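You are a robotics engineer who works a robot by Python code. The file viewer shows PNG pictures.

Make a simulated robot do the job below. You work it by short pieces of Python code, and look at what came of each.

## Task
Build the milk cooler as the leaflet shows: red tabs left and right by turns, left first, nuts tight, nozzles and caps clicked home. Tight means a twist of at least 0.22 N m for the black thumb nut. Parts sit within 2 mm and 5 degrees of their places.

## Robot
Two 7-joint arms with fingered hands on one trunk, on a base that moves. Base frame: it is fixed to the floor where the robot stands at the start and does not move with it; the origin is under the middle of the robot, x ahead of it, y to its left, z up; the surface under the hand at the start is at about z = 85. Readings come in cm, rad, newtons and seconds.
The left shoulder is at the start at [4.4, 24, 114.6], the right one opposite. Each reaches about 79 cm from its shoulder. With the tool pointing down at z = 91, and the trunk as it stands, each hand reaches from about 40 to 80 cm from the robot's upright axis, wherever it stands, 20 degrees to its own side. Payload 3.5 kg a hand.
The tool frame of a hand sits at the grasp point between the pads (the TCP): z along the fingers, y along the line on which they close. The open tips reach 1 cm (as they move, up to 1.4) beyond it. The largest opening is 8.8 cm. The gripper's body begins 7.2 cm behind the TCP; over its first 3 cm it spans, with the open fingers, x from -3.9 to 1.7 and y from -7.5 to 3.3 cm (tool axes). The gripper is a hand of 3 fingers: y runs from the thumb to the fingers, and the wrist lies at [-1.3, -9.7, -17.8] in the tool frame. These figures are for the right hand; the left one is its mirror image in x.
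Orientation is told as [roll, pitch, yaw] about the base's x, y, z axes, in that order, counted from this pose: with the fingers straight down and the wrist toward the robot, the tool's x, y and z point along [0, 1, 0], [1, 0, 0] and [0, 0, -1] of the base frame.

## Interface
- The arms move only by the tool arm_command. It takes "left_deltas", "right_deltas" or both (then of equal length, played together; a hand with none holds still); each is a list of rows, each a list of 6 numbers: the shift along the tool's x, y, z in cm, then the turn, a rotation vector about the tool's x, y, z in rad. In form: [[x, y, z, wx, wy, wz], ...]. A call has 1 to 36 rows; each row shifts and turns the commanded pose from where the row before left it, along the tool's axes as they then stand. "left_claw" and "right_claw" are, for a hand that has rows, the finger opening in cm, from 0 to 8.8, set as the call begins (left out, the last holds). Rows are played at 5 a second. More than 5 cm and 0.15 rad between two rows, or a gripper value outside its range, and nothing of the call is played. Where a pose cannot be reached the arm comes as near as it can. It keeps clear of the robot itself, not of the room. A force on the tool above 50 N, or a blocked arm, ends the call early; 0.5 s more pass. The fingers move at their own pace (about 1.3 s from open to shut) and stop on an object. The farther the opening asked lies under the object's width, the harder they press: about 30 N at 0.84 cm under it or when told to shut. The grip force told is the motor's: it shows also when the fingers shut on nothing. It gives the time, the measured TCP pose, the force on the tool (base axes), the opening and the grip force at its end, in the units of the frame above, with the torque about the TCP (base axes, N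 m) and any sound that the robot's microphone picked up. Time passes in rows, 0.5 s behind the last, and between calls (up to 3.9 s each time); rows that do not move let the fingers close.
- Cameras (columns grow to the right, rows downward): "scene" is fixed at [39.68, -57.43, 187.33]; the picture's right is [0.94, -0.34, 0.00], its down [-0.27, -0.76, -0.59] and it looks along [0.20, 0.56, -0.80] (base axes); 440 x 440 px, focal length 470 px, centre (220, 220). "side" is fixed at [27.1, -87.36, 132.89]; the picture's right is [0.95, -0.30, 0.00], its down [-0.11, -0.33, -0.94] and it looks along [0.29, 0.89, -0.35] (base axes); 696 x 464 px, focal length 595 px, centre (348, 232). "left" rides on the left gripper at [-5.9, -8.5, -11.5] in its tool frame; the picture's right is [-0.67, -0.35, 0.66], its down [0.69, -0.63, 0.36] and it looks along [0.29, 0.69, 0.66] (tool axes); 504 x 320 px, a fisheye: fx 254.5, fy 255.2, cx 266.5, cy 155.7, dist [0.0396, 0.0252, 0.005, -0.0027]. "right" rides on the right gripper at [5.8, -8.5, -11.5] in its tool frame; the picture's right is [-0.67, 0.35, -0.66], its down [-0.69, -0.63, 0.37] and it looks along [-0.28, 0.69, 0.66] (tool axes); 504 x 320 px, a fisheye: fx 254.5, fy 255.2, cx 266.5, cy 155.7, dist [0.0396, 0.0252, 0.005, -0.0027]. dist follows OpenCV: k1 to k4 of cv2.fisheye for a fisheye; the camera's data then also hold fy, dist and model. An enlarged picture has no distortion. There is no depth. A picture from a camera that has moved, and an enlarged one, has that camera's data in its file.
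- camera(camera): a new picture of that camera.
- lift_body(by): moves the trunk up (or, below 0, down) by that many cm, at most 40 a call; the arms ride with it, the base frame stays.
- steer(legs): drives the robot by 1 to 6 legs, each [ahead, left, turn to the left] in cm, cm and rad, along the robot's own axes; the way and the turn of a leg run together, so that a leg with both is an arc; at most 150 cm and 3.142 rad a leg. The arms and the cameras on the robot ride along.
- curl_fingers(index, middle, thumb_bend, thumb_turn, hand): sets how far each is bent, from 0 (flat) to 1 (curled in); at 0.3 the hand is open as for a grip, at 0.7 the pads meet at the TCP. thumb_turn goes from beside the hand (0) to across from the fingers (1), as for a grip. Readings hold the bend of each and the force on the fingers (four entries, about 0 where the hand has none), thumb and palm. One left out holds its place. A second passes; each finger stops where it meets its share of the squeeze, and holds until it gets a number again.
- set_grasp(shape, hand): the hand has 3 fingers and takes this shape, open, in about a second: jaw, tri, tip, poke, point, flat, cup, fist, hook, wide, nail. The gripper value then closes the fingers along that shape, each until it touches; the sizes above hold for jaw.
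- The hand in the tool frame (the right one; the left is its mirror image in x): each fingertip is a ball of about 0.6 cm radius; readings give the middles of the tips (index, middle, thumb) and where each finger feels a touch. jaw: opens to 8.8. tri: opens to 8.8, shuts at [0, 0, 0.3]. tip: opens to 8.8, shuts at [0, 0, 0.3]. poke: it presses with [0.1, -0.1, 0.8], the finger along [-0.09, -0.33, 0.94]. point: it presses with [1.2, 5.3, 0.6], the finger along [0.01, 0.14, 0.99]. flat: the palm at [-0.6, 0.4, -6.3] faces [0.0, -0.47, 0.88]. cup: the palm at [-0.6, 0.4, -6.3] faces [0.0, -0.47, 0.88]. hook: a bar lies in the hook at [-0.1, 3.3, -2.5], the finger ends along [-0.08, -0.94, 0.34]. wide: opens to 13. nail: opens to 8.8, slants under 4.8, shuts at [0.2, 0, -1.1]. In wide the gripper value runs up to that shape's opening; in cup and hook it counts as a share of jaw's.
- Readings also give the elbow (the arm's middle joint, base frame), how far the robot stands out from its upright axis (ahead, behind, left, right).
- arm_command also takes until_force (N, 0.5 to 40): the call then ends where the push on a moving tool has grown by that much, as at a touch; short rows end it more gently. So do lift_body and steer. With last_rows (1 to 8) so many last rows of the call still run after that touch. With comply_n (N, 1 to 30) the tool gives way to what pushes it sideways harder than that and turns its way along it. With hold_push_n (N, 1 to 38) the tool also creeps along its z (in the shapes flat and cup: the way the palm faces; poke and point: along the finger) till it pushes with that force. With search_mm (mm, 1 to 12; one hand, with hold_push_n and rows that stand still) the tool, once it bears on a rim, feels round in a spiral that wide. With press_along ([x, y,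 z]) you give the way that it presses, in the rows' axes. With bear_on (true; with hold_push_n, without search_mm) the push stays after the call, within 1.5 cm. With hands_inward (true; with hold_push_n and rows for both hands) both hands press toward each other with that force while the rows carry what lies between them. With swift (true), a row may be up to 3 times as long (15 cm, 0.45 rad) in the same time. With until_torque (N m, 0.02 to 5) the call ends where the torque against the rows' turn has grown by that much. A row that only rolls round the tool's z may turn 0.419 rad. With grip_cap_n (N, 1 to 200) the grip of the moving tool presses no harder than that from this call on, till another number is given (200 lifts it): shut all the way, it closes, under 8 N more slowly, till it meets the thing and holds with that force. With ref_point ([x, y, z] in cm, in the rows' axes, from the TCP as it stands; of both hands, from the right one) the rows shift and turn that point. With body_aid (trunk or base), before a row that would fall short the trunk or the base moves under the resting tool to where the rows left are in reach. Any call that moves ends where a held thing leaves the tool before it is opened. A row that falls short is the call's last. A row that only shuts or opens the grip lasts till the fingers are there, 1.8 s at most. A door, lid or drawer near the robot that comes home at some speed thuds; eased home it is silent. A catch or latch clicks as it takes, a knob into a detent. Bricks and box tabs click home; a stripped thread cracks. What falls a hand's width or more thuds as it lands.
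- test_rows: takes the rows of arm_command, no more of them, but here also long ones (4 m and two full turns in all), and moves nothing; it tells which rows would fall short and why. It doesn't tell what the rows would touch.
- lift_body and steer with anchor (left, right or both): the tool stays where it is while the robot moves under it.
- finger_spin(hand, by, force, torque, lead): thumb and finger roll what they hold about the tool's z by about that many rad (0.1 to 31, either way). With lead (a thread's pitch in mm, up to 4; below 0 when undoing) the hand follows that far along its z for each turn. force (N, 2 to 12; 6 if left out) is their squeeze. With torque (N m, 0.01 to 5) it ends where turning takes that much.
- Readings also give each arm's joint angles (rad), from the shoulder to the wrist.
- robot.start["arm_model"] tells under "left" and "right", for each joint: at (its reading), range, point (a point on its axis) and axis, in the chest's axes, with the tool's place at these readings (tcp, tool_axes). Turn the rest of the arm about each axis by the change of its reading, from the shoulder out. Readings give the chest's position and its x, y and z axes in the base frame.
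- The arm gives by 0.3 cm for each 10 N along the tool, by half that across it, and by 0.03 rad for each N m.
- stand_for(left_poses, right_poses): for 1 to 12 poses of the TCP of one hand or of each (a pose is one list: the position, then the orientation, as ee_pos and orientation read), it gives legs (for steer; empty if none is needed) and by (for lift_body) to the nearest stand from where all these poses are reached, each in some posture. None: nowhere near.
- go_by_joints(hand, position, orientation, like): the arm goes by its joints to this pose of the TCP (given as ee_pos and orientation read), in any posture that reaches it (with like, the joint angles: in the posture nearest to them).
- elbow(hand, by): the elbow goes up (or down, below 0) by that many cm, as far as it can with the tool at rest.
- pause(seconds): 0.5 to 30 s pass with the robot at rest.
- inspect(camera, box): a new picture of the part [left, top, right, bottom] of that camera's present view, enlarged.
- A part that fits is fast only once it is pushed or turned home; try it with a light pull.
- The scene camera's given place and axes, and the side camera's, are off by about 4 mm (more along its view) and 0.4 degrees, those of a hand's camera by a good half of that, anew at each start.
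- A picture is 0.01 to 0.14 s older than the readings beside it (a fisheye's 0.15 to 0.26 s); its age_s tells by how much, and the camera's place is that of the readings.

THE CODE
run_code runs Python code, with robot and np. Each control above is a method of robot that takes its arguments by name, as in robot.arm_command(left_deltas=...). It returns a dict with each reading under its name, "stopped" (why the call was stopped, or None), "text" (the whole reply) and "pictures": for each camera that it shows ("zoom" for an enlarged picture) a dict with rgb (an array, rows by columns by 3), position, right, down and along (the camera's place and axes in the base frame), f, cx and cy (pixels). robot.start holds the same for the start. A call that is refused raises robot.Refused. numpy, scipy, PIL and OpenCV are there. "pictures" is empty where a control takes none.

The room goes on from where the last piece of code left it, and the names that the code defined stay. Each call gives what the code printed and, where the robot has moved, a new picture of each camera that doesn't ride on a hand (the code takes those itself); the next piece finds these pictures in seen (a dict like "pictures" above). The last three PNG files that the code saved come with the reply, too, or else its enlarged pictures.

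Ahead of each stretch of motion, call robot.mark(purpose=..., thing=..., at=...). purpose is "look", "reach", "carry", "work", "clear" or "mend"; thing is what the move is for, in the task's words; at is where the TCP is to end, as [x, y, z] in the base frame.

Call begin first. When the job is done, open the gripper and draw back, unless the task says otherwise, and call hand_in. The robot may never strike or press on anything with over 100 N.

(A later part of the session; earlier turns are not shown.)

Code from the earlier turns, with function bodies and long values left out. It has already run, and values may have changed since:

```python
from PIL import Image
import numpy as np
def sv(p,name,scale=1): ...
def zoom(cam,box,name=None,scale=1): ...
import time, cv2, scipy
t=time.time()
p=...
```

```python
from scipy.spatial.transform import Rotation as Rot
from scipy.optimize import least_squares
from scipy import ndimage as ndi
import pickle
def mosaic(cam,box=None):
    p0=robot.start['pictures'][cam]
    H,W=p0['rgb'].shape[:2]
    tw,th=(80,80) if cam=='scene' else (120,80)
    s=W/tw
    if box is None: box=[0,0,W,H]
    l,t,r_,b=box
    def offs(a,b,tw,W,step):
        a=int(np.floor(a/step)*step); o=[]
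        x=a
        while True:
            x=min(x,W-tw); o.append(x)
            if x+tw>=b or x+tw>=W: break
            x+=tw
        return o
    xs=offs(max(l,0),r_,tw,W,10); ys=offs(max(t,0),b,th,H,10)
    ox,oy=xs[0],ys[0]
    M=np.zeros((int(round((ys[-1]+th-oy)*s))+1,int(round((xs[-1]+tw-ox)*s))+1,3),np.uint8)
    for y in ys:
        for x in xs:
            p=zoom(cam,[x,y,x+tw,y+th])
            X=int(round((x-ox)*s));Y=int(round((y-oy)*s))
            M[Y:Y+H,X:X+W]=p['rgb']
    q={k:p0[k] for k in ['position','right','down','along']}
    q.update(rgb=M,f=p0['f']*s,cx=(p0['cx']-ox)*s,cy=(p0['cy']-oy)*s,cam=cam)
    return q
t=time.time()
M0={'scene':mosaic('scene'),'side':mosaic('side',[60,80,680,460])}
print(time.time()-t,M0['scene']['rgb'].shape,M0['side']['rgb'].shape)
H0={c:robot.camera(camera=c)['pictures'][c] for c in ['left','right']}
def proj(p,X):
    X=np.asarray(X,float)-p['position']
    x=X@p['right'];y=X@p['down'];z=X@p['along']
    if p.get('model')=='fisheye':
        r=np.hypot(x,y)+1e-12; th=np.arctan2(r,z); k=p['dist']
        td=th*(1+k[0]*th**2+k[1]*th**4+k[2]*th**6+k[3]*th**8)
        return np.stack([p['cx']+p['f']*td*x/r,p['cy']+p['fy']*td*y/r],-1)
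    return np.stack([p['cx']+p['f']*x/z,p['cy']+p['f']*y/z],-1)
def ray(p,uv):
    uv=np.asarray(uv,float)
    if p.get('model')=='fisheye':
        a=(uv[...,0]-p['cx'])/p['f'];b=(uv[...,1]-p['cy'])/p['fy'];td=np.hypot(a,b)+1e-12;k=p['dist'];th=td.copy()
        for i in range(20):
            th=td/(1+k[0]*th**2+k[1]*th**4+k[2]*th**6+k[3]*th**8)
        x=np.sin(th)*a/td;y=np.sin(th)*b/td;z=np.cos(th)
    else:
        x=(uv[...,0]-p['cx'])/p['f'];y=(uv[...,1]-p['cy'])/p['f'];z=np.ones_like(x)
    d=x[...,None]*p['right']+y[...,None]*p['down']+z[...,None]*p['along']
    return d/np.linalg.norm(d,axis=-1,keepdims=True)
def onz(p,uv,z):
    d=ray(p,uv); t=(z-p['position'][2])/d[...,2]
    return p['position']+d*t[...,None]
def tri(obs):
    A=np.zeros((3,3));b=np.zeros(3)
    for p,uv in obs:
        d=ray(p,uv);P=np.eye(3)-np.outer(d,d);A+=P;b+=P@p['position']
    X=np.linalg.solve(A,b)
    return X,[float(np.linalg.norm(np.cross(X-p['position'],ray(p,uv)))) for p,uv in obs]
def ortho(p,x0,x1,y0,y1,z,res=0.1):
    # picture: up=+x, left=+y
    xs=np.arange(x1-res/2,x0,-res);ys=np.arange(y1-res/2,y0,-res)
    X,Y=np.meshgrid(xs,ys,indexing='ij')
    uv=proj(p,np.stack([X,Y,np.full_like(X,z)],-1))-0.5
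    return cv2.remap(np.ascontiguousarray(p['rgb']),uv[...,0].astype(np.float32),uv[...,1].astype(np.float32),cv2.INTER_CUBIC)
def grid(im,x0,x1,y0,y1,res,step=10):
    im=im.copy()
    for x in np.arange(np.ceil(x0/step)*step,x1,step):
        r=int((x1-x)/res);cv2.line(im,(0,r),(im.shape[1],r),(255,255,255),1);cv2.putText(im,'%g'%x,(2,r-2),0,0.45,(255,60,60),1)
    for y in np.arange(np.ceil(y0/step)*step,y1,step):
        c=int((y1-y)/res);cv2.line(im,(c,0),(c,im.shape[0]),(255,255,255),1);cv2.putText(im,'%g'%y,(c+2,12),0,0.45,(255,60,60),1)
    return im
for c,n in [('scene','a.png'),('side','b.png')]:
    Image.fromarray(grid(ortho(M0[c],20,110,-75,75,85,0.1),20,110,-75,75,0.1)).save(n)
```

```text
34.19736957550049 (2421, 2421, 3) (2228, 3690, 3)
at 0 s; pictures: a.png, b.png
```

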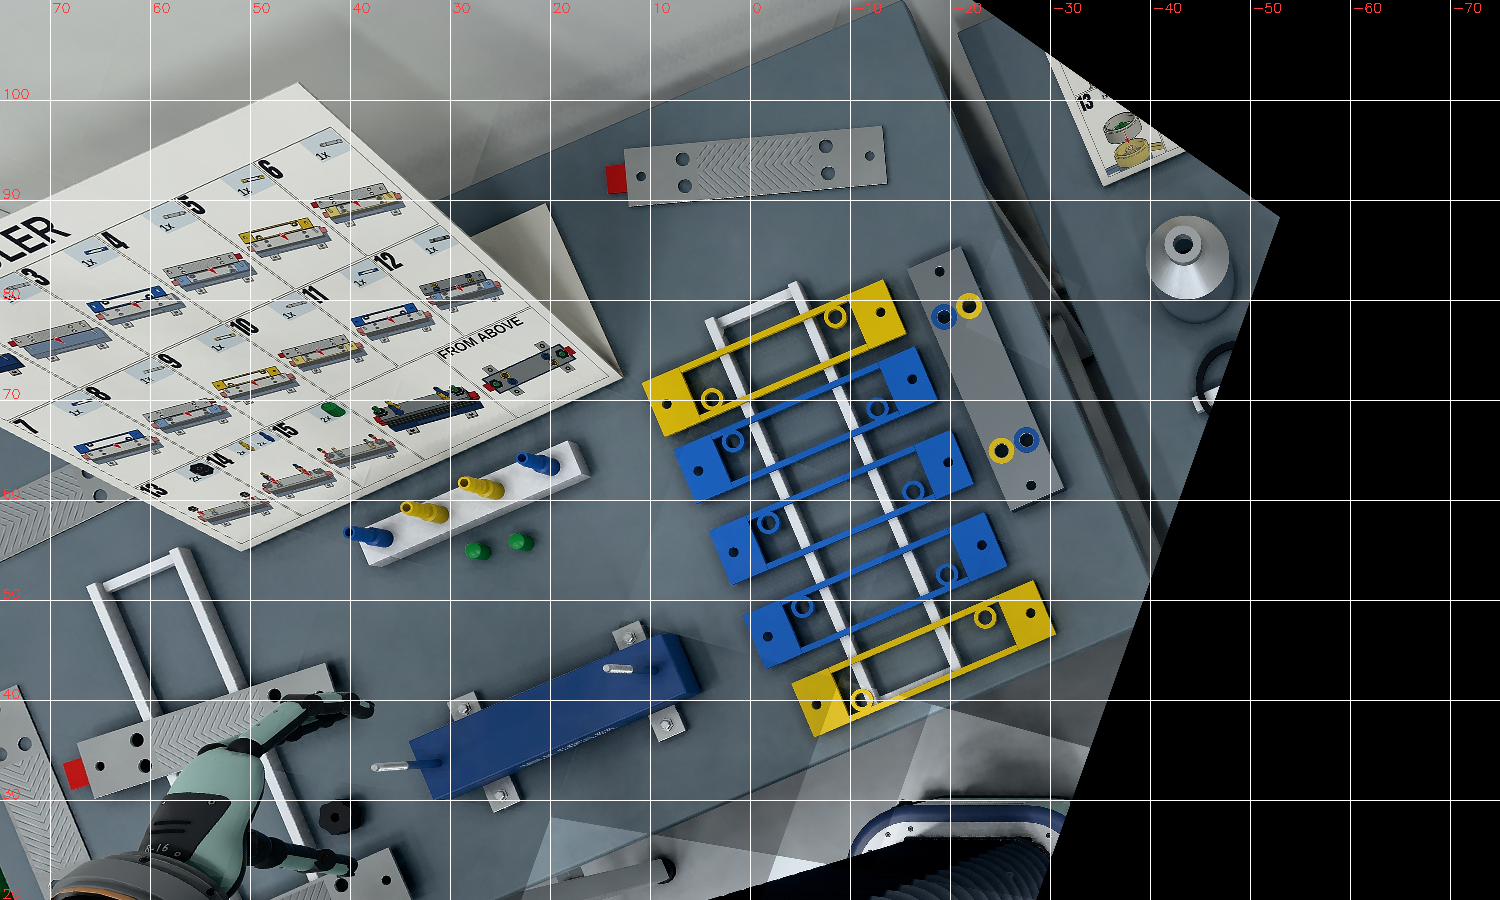

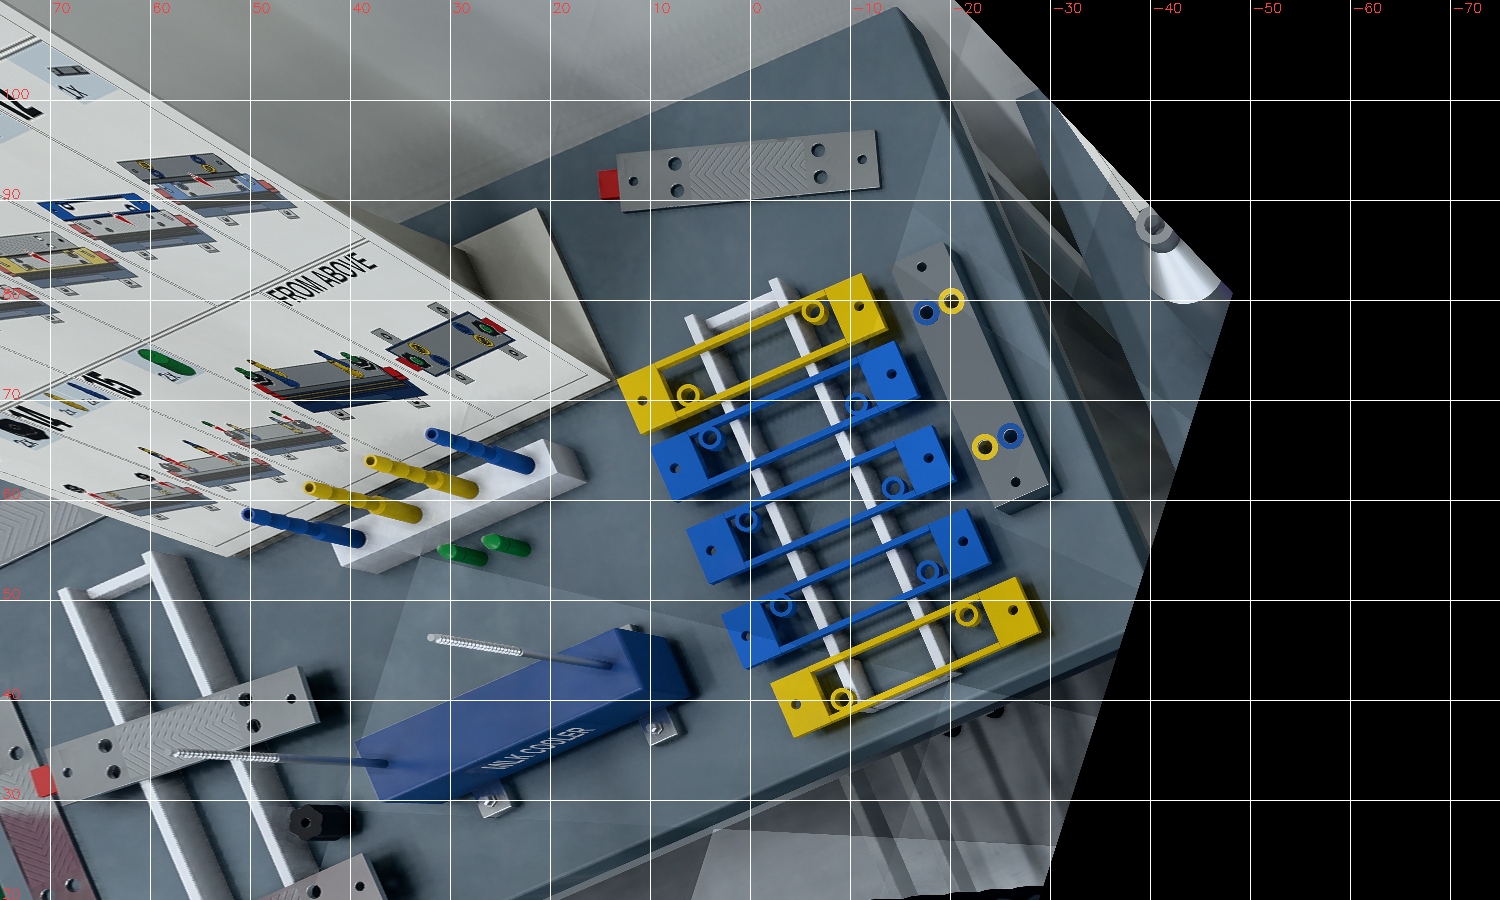

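```python
TH=np.radians(23.5)
def T2B(u,v,z=None):
    c,s=np.cos(TH),np.sin(TH)
    u=np.asarray(u,float);v=np.asarray(v,float)
    o=[c*u-s*v,s*u+c*v]
    if z is not None:o.append(z+0*u)
    return np.stack(o,-1)
def B2T(X):
    X=np.asarray(X,float);c,s=np.cos(TH),np.sin(TH);Y=X.copy()
    Y[...,0]=c*X[...,0]+s*X[...,1];Y[...,1]=-s*X[...,0]+c*X[...,1];return Y
def orthoT(p,x0,x1,y0,y1,z,res=0.1):
    xs=np.arange(x1-res/2,x0,-res);ys=np.arange(y1-res/2,y0,-res)
    X,Y=np.meshgrid(xs,ys,indexing='ij')
    uv=proj(p,T2B(X,Y,z))-0.5
    return cv2.remap(np.ascontiguousarray(p['rgb']),uv[...,0].astype(np.float32),uv[...,1].astype(np.float32),cv2.INTER_CUBIC)
for c,n in [('scene','a.png'),('side','b.png')]:
    Image.fromarray(grid(orthoT(M0[c],20,105,-65,75,85,0.1),20,105,-65,75,0.1)).save(n)
Image.fromarray(grid(orthoT(H0['left'],20,105,-65,75,85,0.1),20,105,-65,75,0.1)).save('c.png')
```

```text
at 0 s; pictures: a.png, b.png, c.png
```

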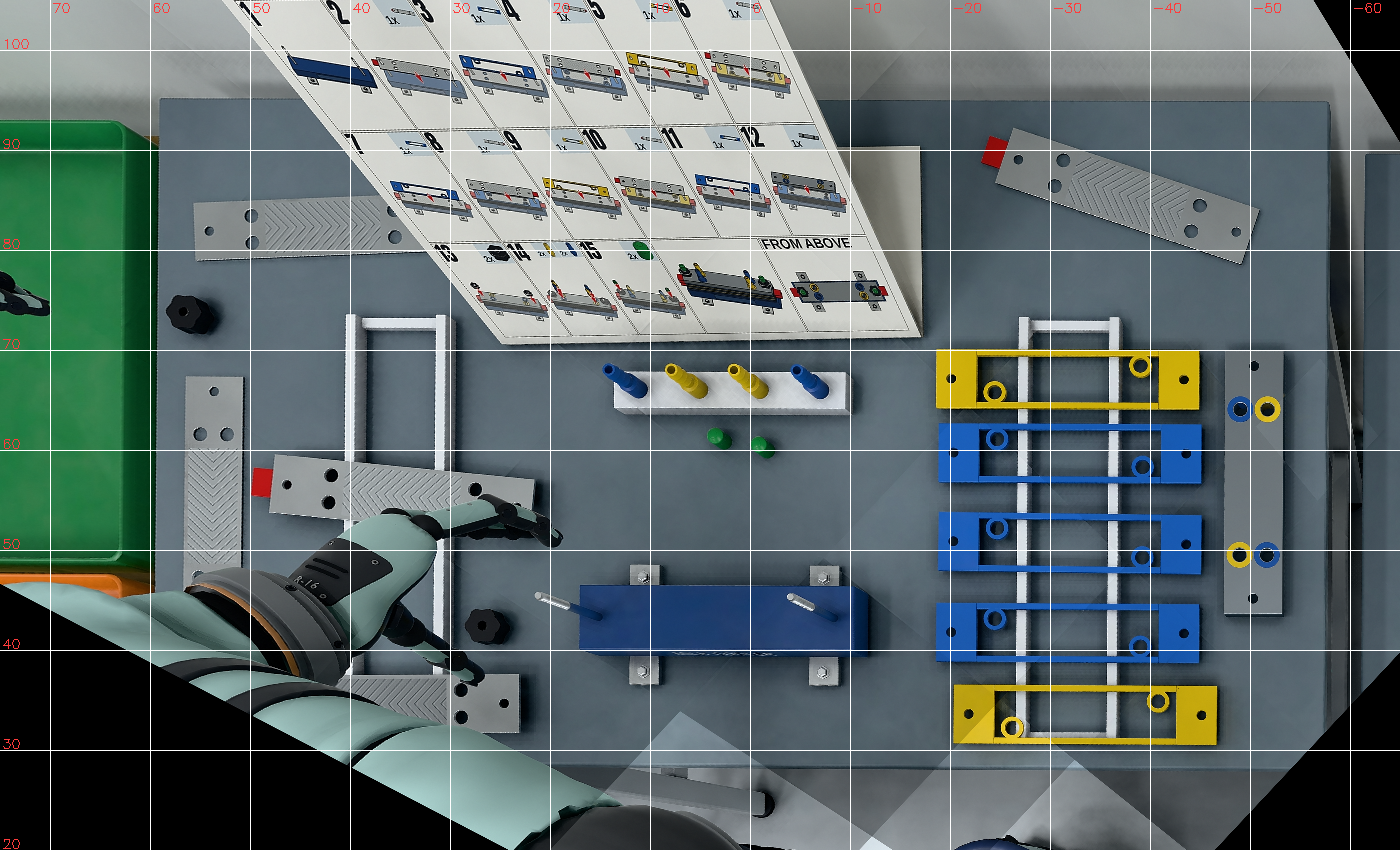

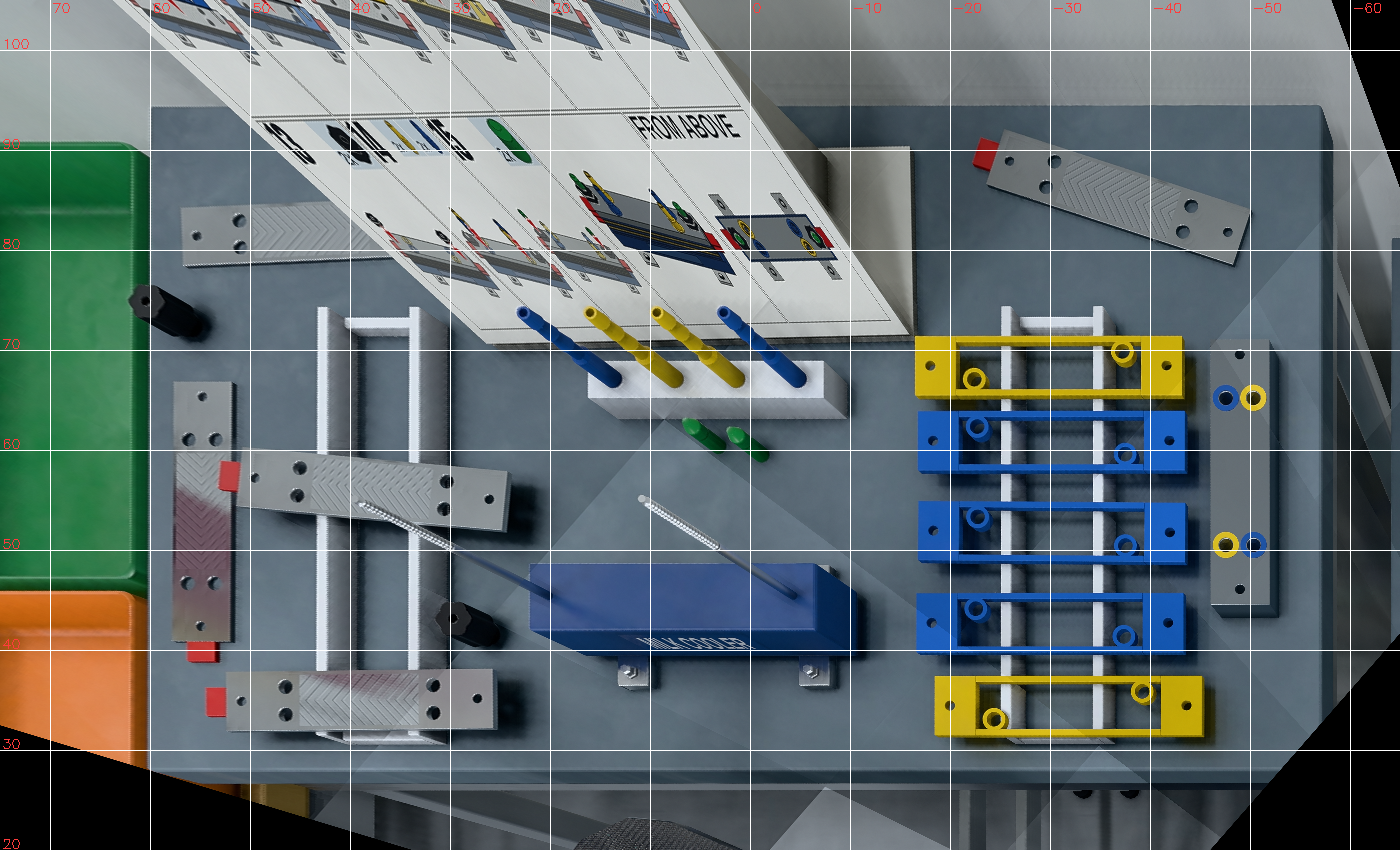

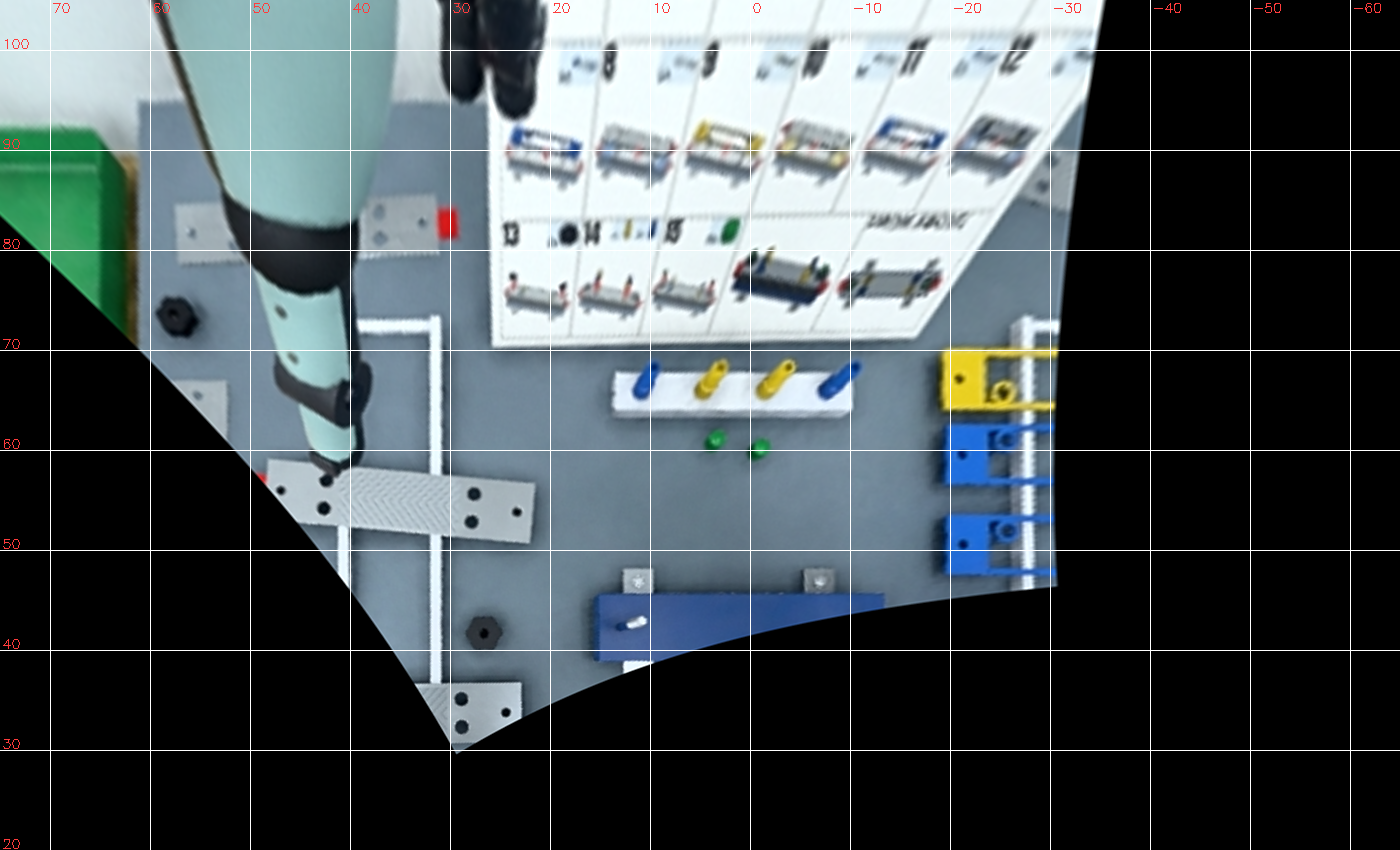

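```python
def crop(p,X,half,scale=3,asp=1.0):
    uv=proj(p,X); 
    x,y=int(uv[0]-half*asp),int(uv[1]-half)
    im=Image.fromarray(p['rgb']).crop((x,y,x+int(2*half*asp),y+2*half))
    return np.asarray(im.resize((im.width*scale,im.height*scale),Image.BICUBIC))
def tile(ims,n,name):
    h=max(i.shape[0] for i in ims);w=max(i.shape[1] for i in ims)
    R=(len(ims)+n-1)//n
    O=np.zeros((h*R,w*n,3),np.uint8)
    for k,i in enumerate(ims): O[(k//n)*h:(k//n)*h+i.shape[0],(k%n)*w:(k%n)*w+i.shape[1]]=i
    Image.fromarray(O).save(name)
pts=[T2B(42.3,-9.5,92),T2B(42.3,13.5,92),T2B(34,25,86.5),T2B(82,-47,85),T2B(33,-44,86.5),T2B(42,26,86)]
tile([crop(M0['side'],X,130,2) for X in pts],3,'a.png')
tile([crop(M0['scene'],X,100,3) for X in pts],3,'b.png')
pts=[T2B(89,-26,85),T2B(45,-50,85.5),T2B(60,1,86),T2B(66,-7,88),T2B(73,56,86),T2B(42,55,85)]
tile([crop(M0['side'],X,130,2) for X in pts],3,'c.png')
```

```text
at 0 s; pictures: a.png, b.png, c.png
```

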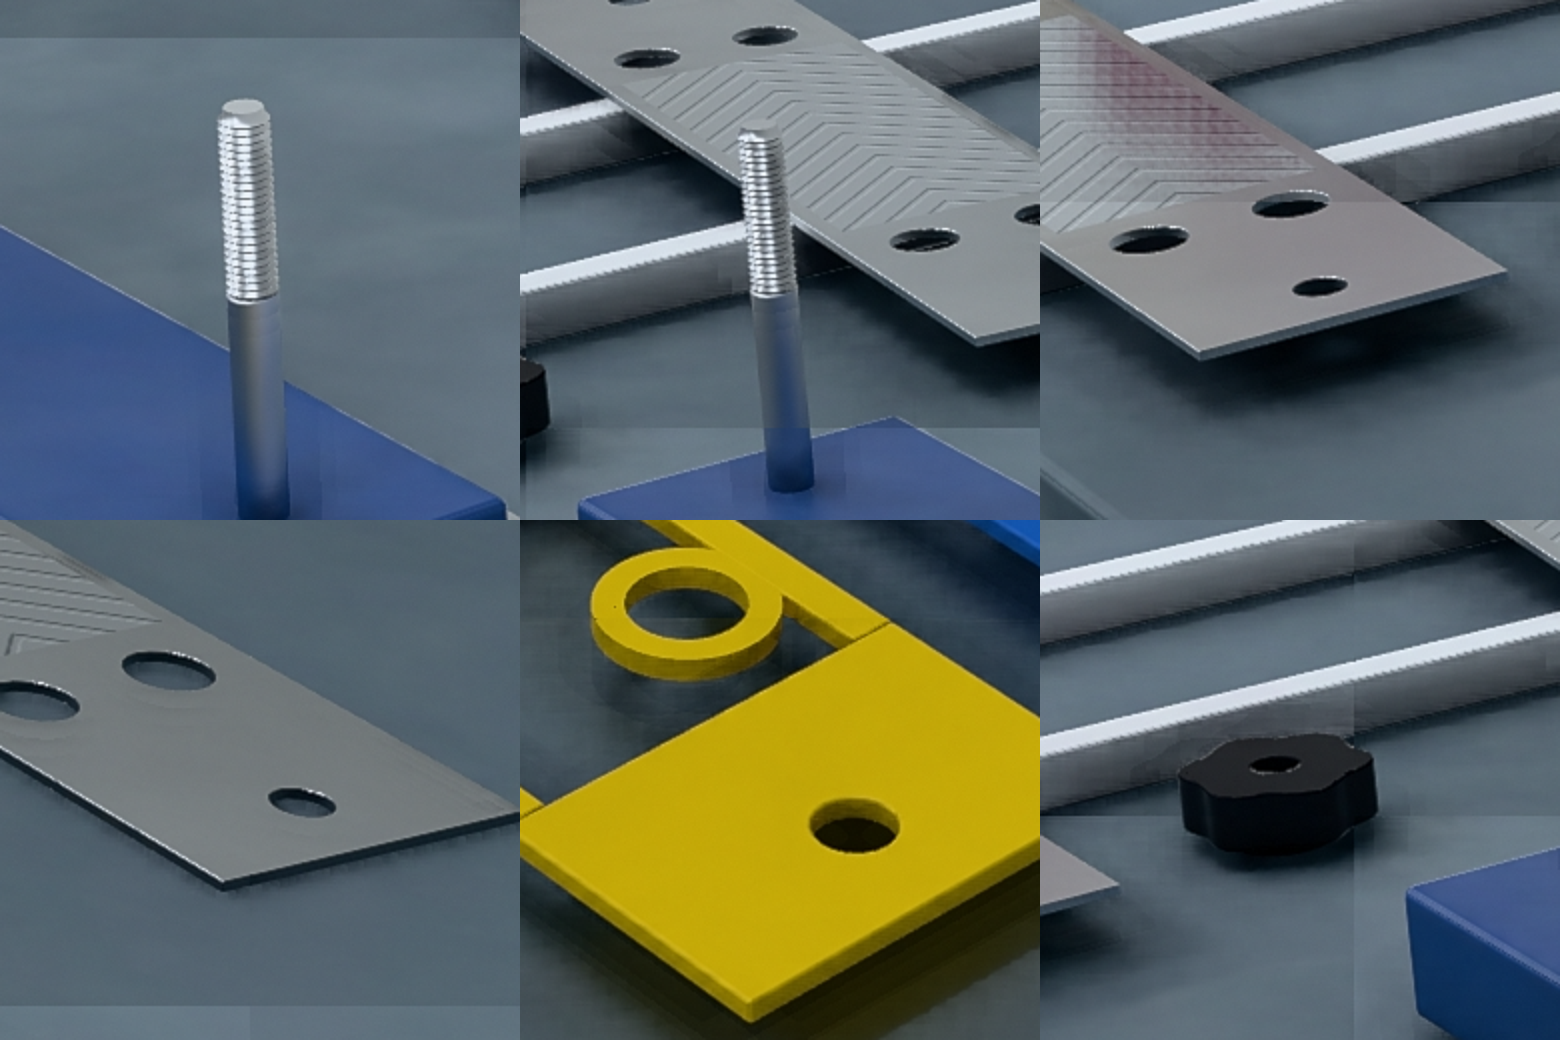

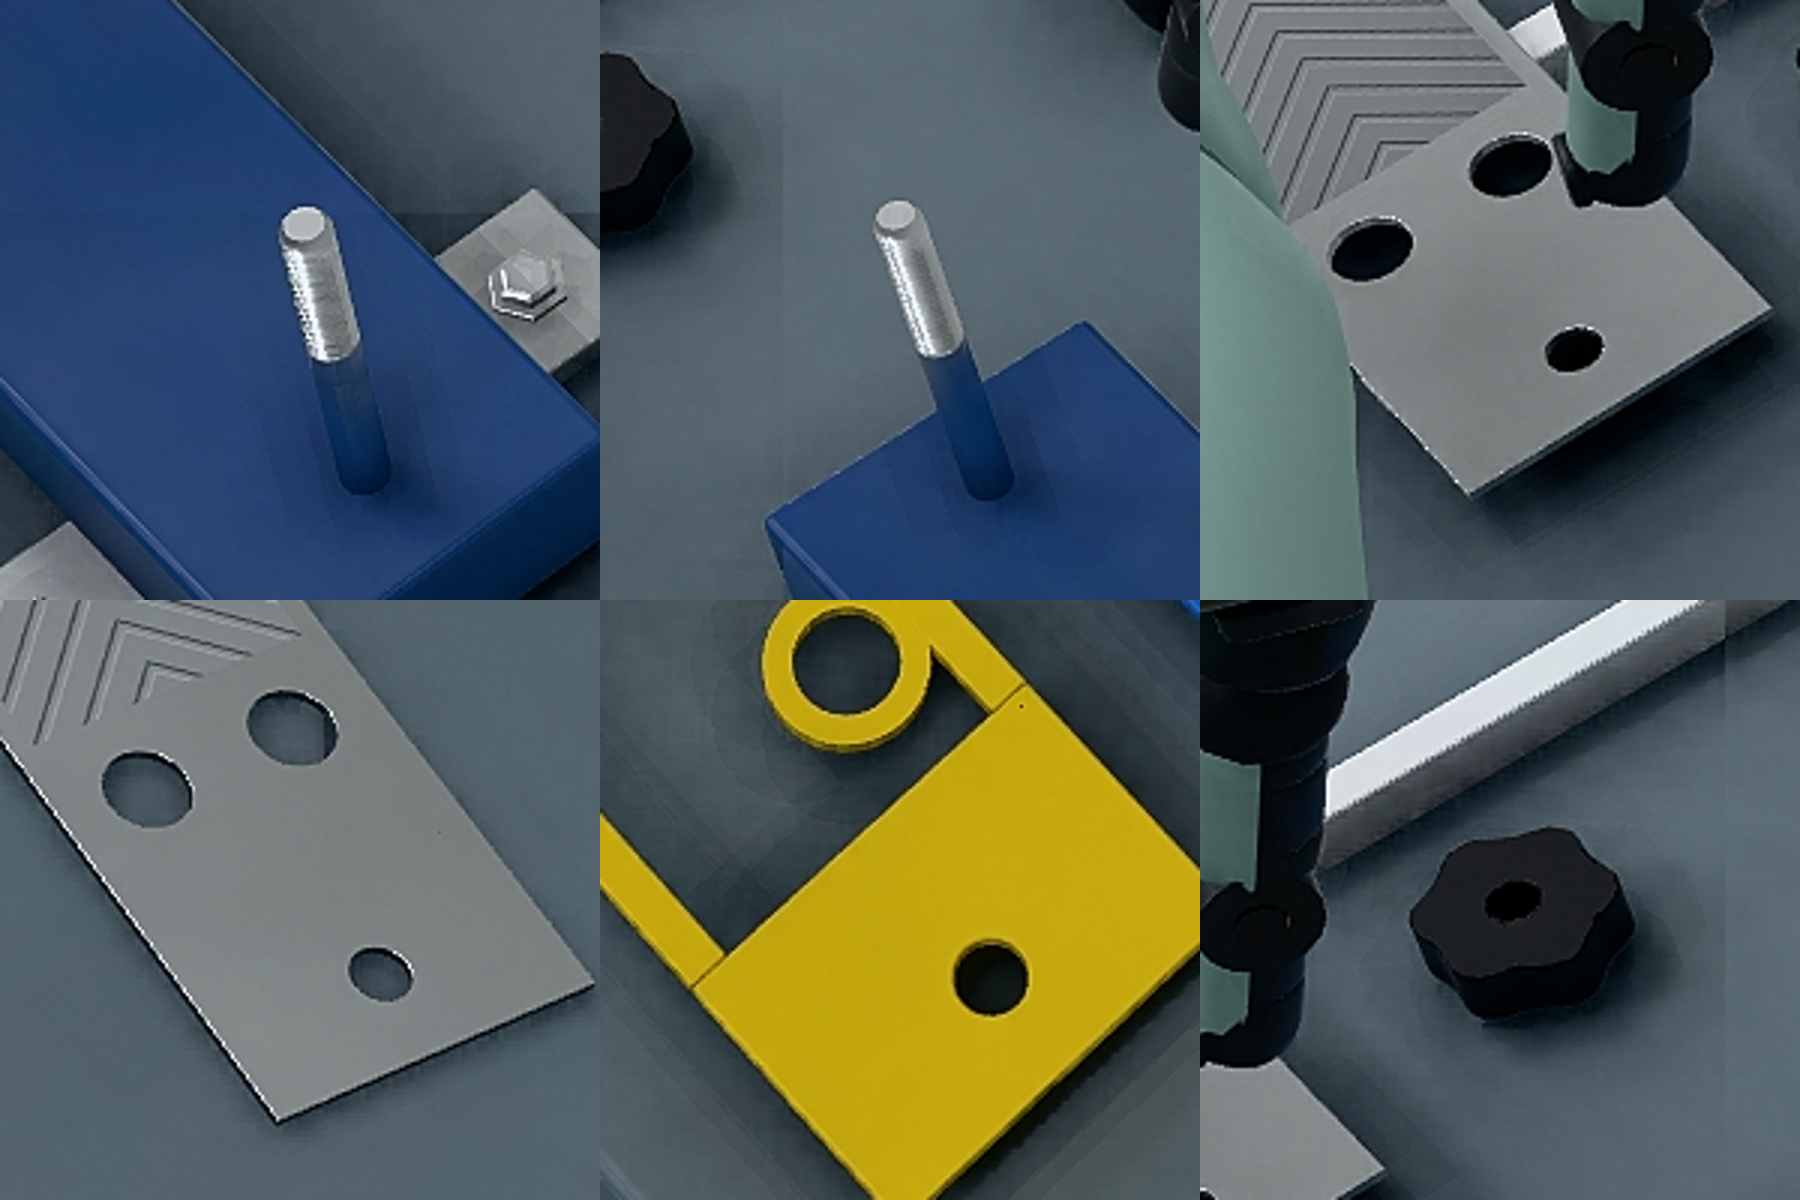

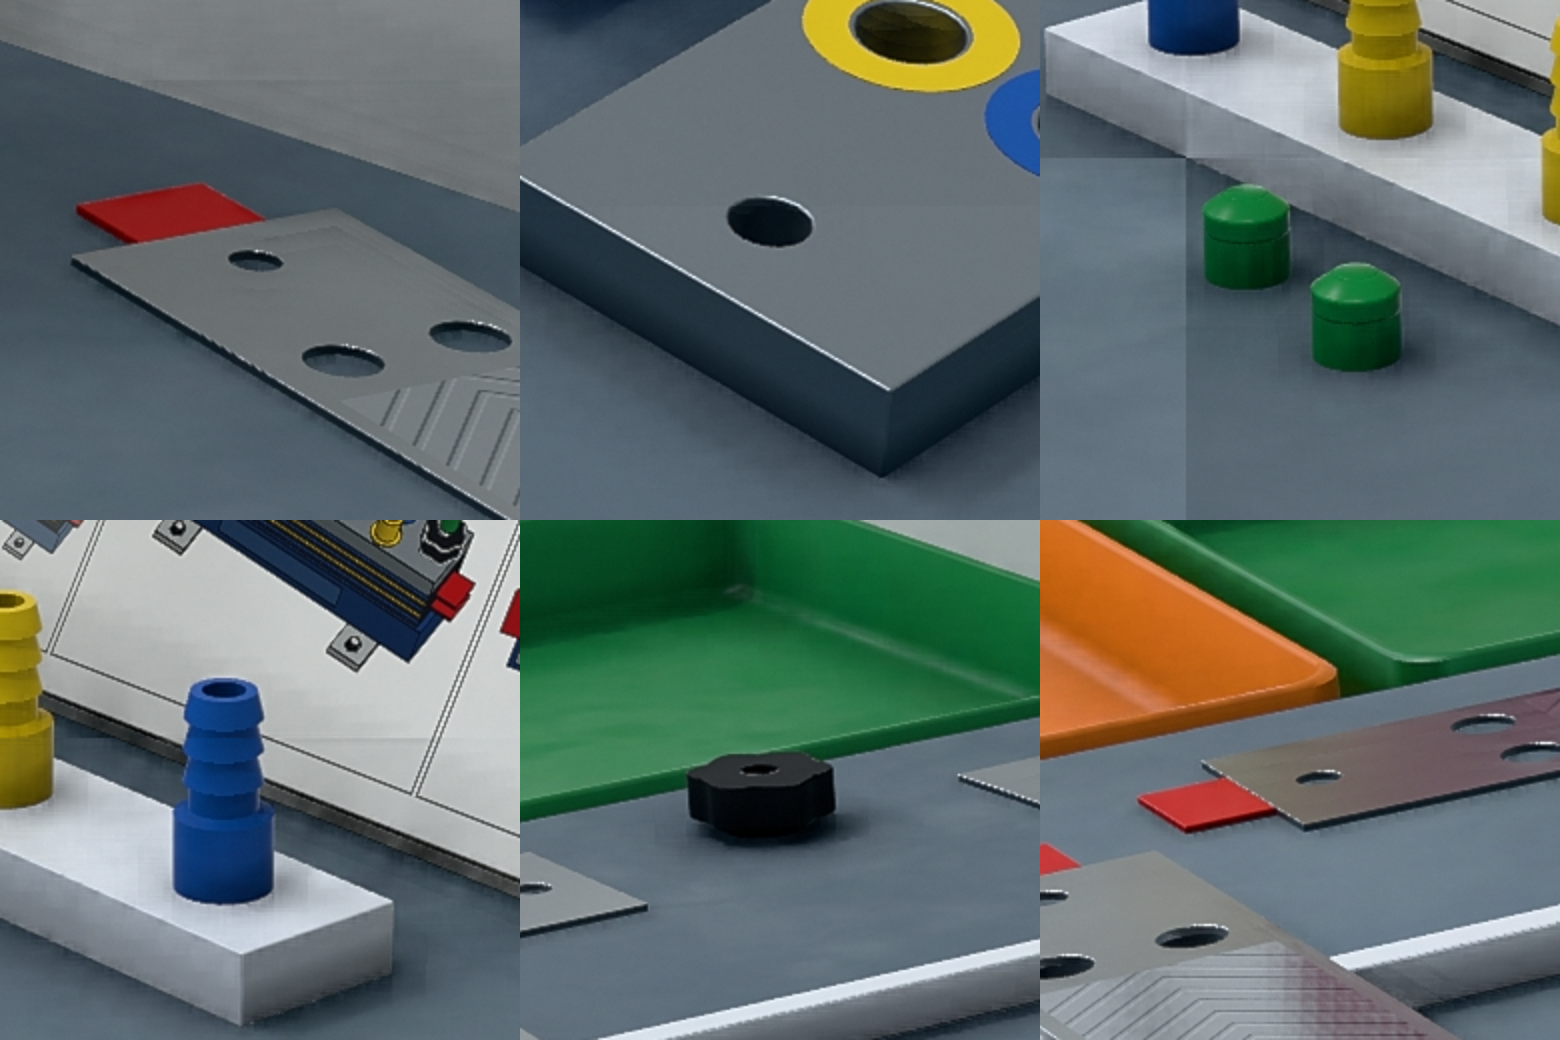

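```python
def patch(p,X,half,res=0.01,Rm=None):
    # patch in plane through X; cols -> -v (right), rows -> -u (down) of table frame, or axes Rm[:,0],Rm[:,1]
    a=np.arange(-half+res/2,half,res)
    A,B=np.meshgrid(a,a,indexing='ij')
    if Rm is None: Rm=Rot.from_euler('z',TH).as_matrix()
    P=np.asarray(X)-A[...,None]*Rm[:,0]-B[...,None]*Rm[:,1]
    uv=proj(p,P)-0.5
    im=cv2.remap(np.ascontiguousarray(p['rgb']),uv[...,0].astype(np.float32),uv[...,1].astype(np.float32),cv2.INTER_CUBIC)
    return im,Rm
def fitcirc(p,X,r,srch=0.4,dr=0.05,res=0.01,Rm=None,sig=1.5,arc=None,draw=True):
    half=r+srch+dr+0.15
    im,Rm=patch(p,X,half,res,Rm)
    f=np.sqrt(im.astype(np.float32)+4)
    gx=np.stack([ndi.gaussian_filter(f[...,c],sig,order=(0,1)) for c in range(3)],-1)
    gy=np.stack([ndi.gaussian_filter(f[...,c],sig,order=(1,0)) for c in range(3)],-1)
    n=im.shape[0];c0=(n-1)/2
    ang=np.linspace(0,2*np.pi,90,endpoint=False) if arc is None else np.linspace(arc[0],arc[1],90)
    ca,sa=np.cos(ang),np.sin(ang)
    def score(cx,cy,rr,order=0):
        xs=cx[...,None]+rr[...,None]*ca;ys=cy[...,None]+rr[...,None]*sa
        if order==0:
            xi=np.clip(np.rint(xs).astype(int),0,n-1);yi=np.clip(np.rint(ys).astype(int),0,n-1)
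            g=gx[yi,xi]*ca[:,None]+gy[yi,xi]*sa[:,None]
        else:
            g=np.stack([ndi.map_coordinates(gx[...,c],[ys,xs],order=1)*ca+ndi.map_coordinates(gy[...,c],[ys,xs],order=1)*sa for c in range(3)],-1)
        return np.sqrt(np.linalg.norm(g,axis=-1)).mean(-1)
    s=np.arange(-srch,srch+1e-9,0.02)/res
    rs=(r+np.arange(-dr,dr+1e-9,0.02))/res if dr>0 else np.array([r/res])
    CX,CY,RR=np.meshgrid(c0+s,c0+s,rs,indexing='ij')
    S=score(CX,CY,RR);i=np.unravel_index(S.argmax(),S.shape)
    b=np.array([CX[i],CY[i],RR[i]])
    for st in [0.7,0.2]:
        s=np.arange(-3,4)*st*0.01/res
        CX,CY,RR=np.meshgrid(b[0]+s,b[1]+s,b[2]+(s if dr>0 else s[3:4]),indexing='ij')
        S=score(CX,CY,RR,1);i=np.unravel_index(S.argmax(),S.shape);b=np.array([CX[i],CY[i],RR[i]])
    Xc=np.asarray(X)-(b[1]-c0)*res*Rm[:,0]-(b[0]-c0)*res*Rm[:,1]
    im=im.copy()
    for a in np.linspace(0,2*np.pi,24,endpoint=False):
        cv2.circle(im,(int(round(b[0]+b[2]*np.cos(a))),int(round(b[1]+b[2]*np.sin(a)))),1,(255,0,0),-1)
    return Xc,b[2]*res,im,S.max()
def pix2T(c,r_): return 105-r_*0.1, 75-c*0.1
# hole pixel positions in the z=85 top views (scene, side), rough height
HO={'Y1L':((968,713),(950,705),86.6),'Y1R':((1201,715),(1186,705),86.6),
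'B1L':((951,632),(932,623),86.6),'B1R':((1184,633),(1168,622),86.6),
'B2L':((953,541),(933,530),86.6),'B2R':((1186,544),(1170,532),86.6),
'B3L':((954,453),(933,440),86.6),'B3R':((1186,453),(1169,440),86.6),
'Y2L':((951,378),(930,366),86.6),'Y2R':((1184,380),(1166,366),86.6),
'CF':((1254,366),(1240,354),86),'CN':((1253,598),(1240,589),86),
'P5T':((1018,159),(1009,160),85),'P5E':((1236,231),(1228,232),85),
'P4E':((209,231),(196,236),85),'P3E':((214,391),(202,396),85),'P3T':(None,(200,626),85),
'P2T':((287,485),(255,478),86.5),'P2E':(None,(489,499),86.5),'P1T':(None,(241,701),86.5),'P1E':((504,703),(477,698),86.5),
'N1':((482,625),(452,618),86.3),'N2':((184,311),(146,300),86.3)}
OBS={};ims=[]
for k,(a,b,z) in HO.items():
    OBS[k]={}
    for c,q in (('scene',a),('side',b)):
        if q is None: continue
        X=onz(M0[c],proj(M0[c],T2B(*pix2T(*q),85)),z)
        Xc,r_,im,s=fitcirc(M0[c],X,0.46,srch=0.3,dr=0.06)
        OBS[k][c]=proj(M0[c],Xc); im=im.copy();cv2.putText(im,k+c[:2]+' %.3f'%r_,(2,12),0,0.45,(255,255,255),1);ims.append(im)
    if len(OBS[k])==2:
        X,e=tri([(M0[c],OBS[k][c]) for c in OBS[k]]);print(k,B2T(X).round(2),np.round(e,2))
tile(ims,8,'a.png')
```

```text
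Y1L [ 33.14 -22.46  86.56] [0.21 0.21]
Y1R [ 33.03 -45.42  86.67] [0.17 0.17]
B1L [ 41.18 -20.7   86.56] [0.23 0.23]
B1R [ 41.06 -43.65  86.65] [0.2 0.2]
B2L [ 50.11 -20.89  86.56] [0.26 0.26]
B2R [ 49.82 -43.83  86.64] [0.24 0.24]
B3L [ 58.83 -20.89  86.56] [0.3 0.3]
B3R [ 58.73 -43.81  86.63] [0.27 0.27]
Y2L [ 66.1  -20.64  86.57] [0.32 0.32]
Y2R [ 66.01 -43.55  86.63] [0.3 0.3]
CF [ 67.47 -50.42  86.39] [0.31 0.31]
CN [ 44.56 -50.4   86.42] [0.21 0.21]
P5T [ 88.51 -26.68  85.34] [0.4 0.4]
P5E [ 81.3  -48.41  85.4 ] [0.36 0.36]
P4E [81.32 54.16 85.22] [0.56 0.56]
P3E [65.35 53.67 85.19] [0.51 0.51]
P2T [55.58 45.07 86.36] [0.46 0.46]
P1E [34.08 23.53 86.38] [0.34 0.34]
N1 [41.72 25.6  86.51] [0.36 0.36]
N2 [72.56 55.2  86.51] [0.52 0.52]
at 0 s; pictures: a.png
```

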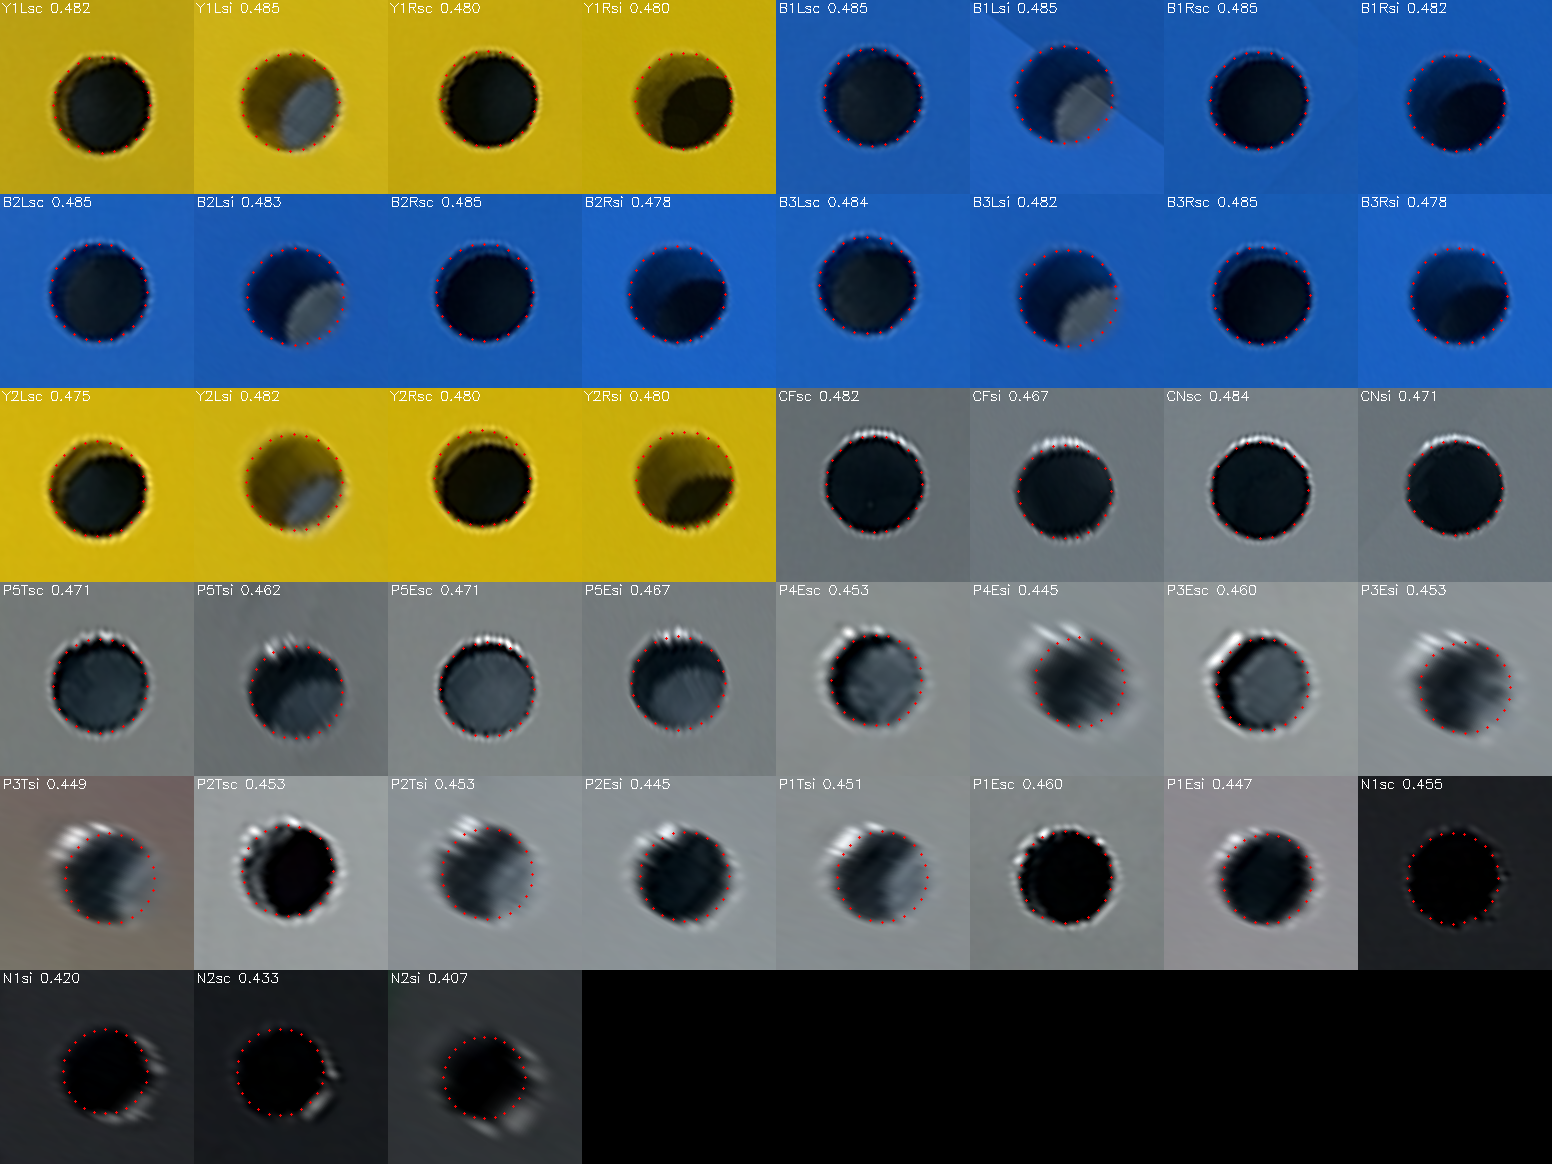

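```python
OBS['P1T']['side'],OBS['P2E'],OBS['P3T']
XP={}
for k in OBS:
    if len(OBS[k])==2: XP[k]=tri([(M0[c],OBS[k][c]) for c in OBS[k]])[0]
    else: XP[k]=onz(M0['side'],OBS[k]['side'],{'P3T':85.2,'P2E':86.37,'P1T':86.37}[k])
def handzoom(cam,p0,X,half=28):
    uv=proj(p0,X);H,W=p0['rgb'].shape[:2]
    hw=half*W/H
    if not(0<uv[0]<W and 0<uv[1]<H): return None
    l=float(np.clip(uv[0]-hw,0,W-2*hw));t=float(np.clip(uv[1]-half,0,H-2*half))
    return zoom(cam,[int(l),int(t),int(l+2*hw),int(t+2*half)])
ims=[];HOBS=[]
for cam in ['left','right']:
    for k,X in XP.items():
        p=handzoom(cam,H0[cam],X)
        if p is None: continue
        Xc,r_,im,s=fitcirc(p,X,0.46,srch=0.9,dr=0.04,res=0.015)
        cv2.putText(im,k+cam[:2]+' %.3f %.2f'%(r_,s),(2,12),0,0.45,(255,0,255),1);ims.append(im)
        HOBS.append((cam,k,{a:b for a,b in p.items() if a!='rgb'},proj(p,Xc),s))
print({a:b for a,b in p.items() if a!='rgb'} if p else '')
tile(ims,8,'a.png')
```

```text
at 0 s; pictures: a.png
```

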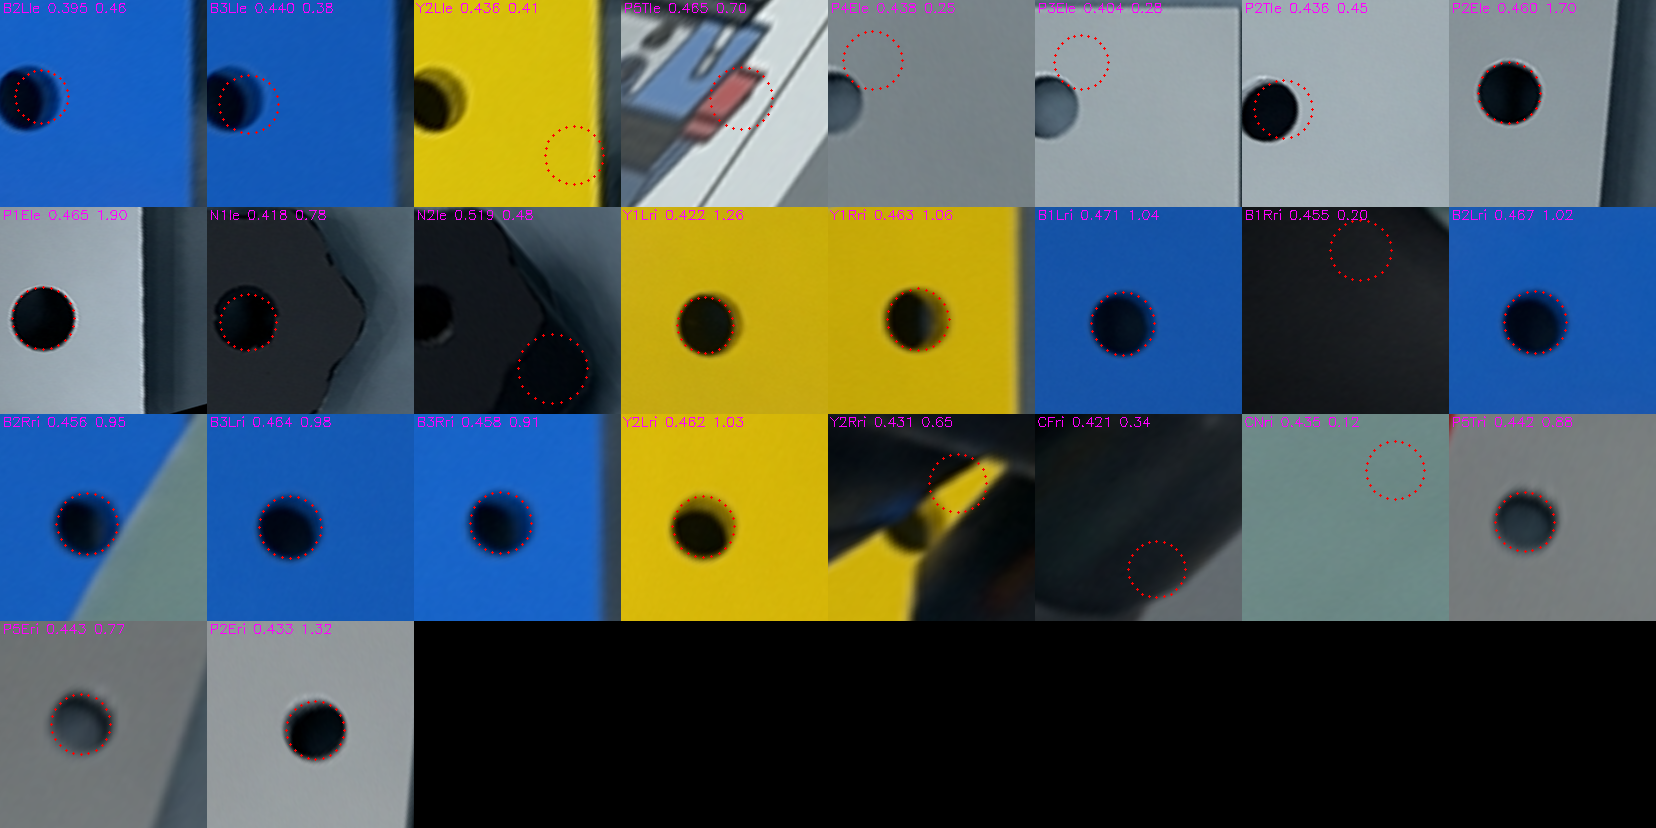

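```python
R0=np.array([[0,1,0],[1,0,0],[0,0,-1.]]).T  # columns: tool x,y,z in base
def ori2R(o): return Rot.from_euler('xyz',o).as_matrix()@R0
def R2ori(R): return Rot.from_matrix(R@R0.T).as_euler('xyz')
S=robot.start
def nop(p): return {a:b for a,b in p.items() if a!='rgb'}
ims=[];BO=[]  # obs: dict(cam,key,p,uv,Rt,pose_id,sig(cm at the point))
for k in OBS:
    for c in OBS[k]: BO.append(dict(cam=c,key=k,p=nop(M0[c]),uv=OBS[k][c],Rt=np.eye(3),pid=None,w=0.5 if k[0] in 'YB' else 0.9))
for cam,ks,off in [('left',['B2L','B3L','Y2L','P4E','P3E','P2T','P2E','P1E','N1','N2'],1.1),('right',['Y1L','Y1R','B1L','B2L','B2R','B3L','B3R','Y2L','P5T','P5E','P2E'],0.1)]:
    for k in ks:
        X=XP[k]+T2B(0,off,0)
        p=handzoom(cam,H0[cam],X)
        Xc,r_,im,s=fitcirc(p,X,0.47,srch=0.6,dr=0.0,res=0.015)
        cv2.putText(im,k+cam[:2]+' %.3f %.2f'%(r_,s),(2,12),0,0.45,(255,0,255),1);ims.append(im)
        BO.append(dict(cam=cam,key=k,p=nop(p),uv=proj(p,Xc),Rt=ori2R(S[cam+'_orientation']),pid=cam+'0',w=0.8))
print(nop(p))
tile(ims,8,'a.png')
```

```text
{'position': array([ 25.37,  11.34, 133.59]), 'right': array([ 0.3497, -0.669 ,  0.6558]), 'down': array([-0.6295, -0.6863, -0.3644]), 'along': array([ 0.6939, -0.2854, -0.6611]), 'f': 653.8, 'cx': 1042.5, 'cy': 512.1, 'age_s': 0.167}
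at 0 s; pictures: a.png
```

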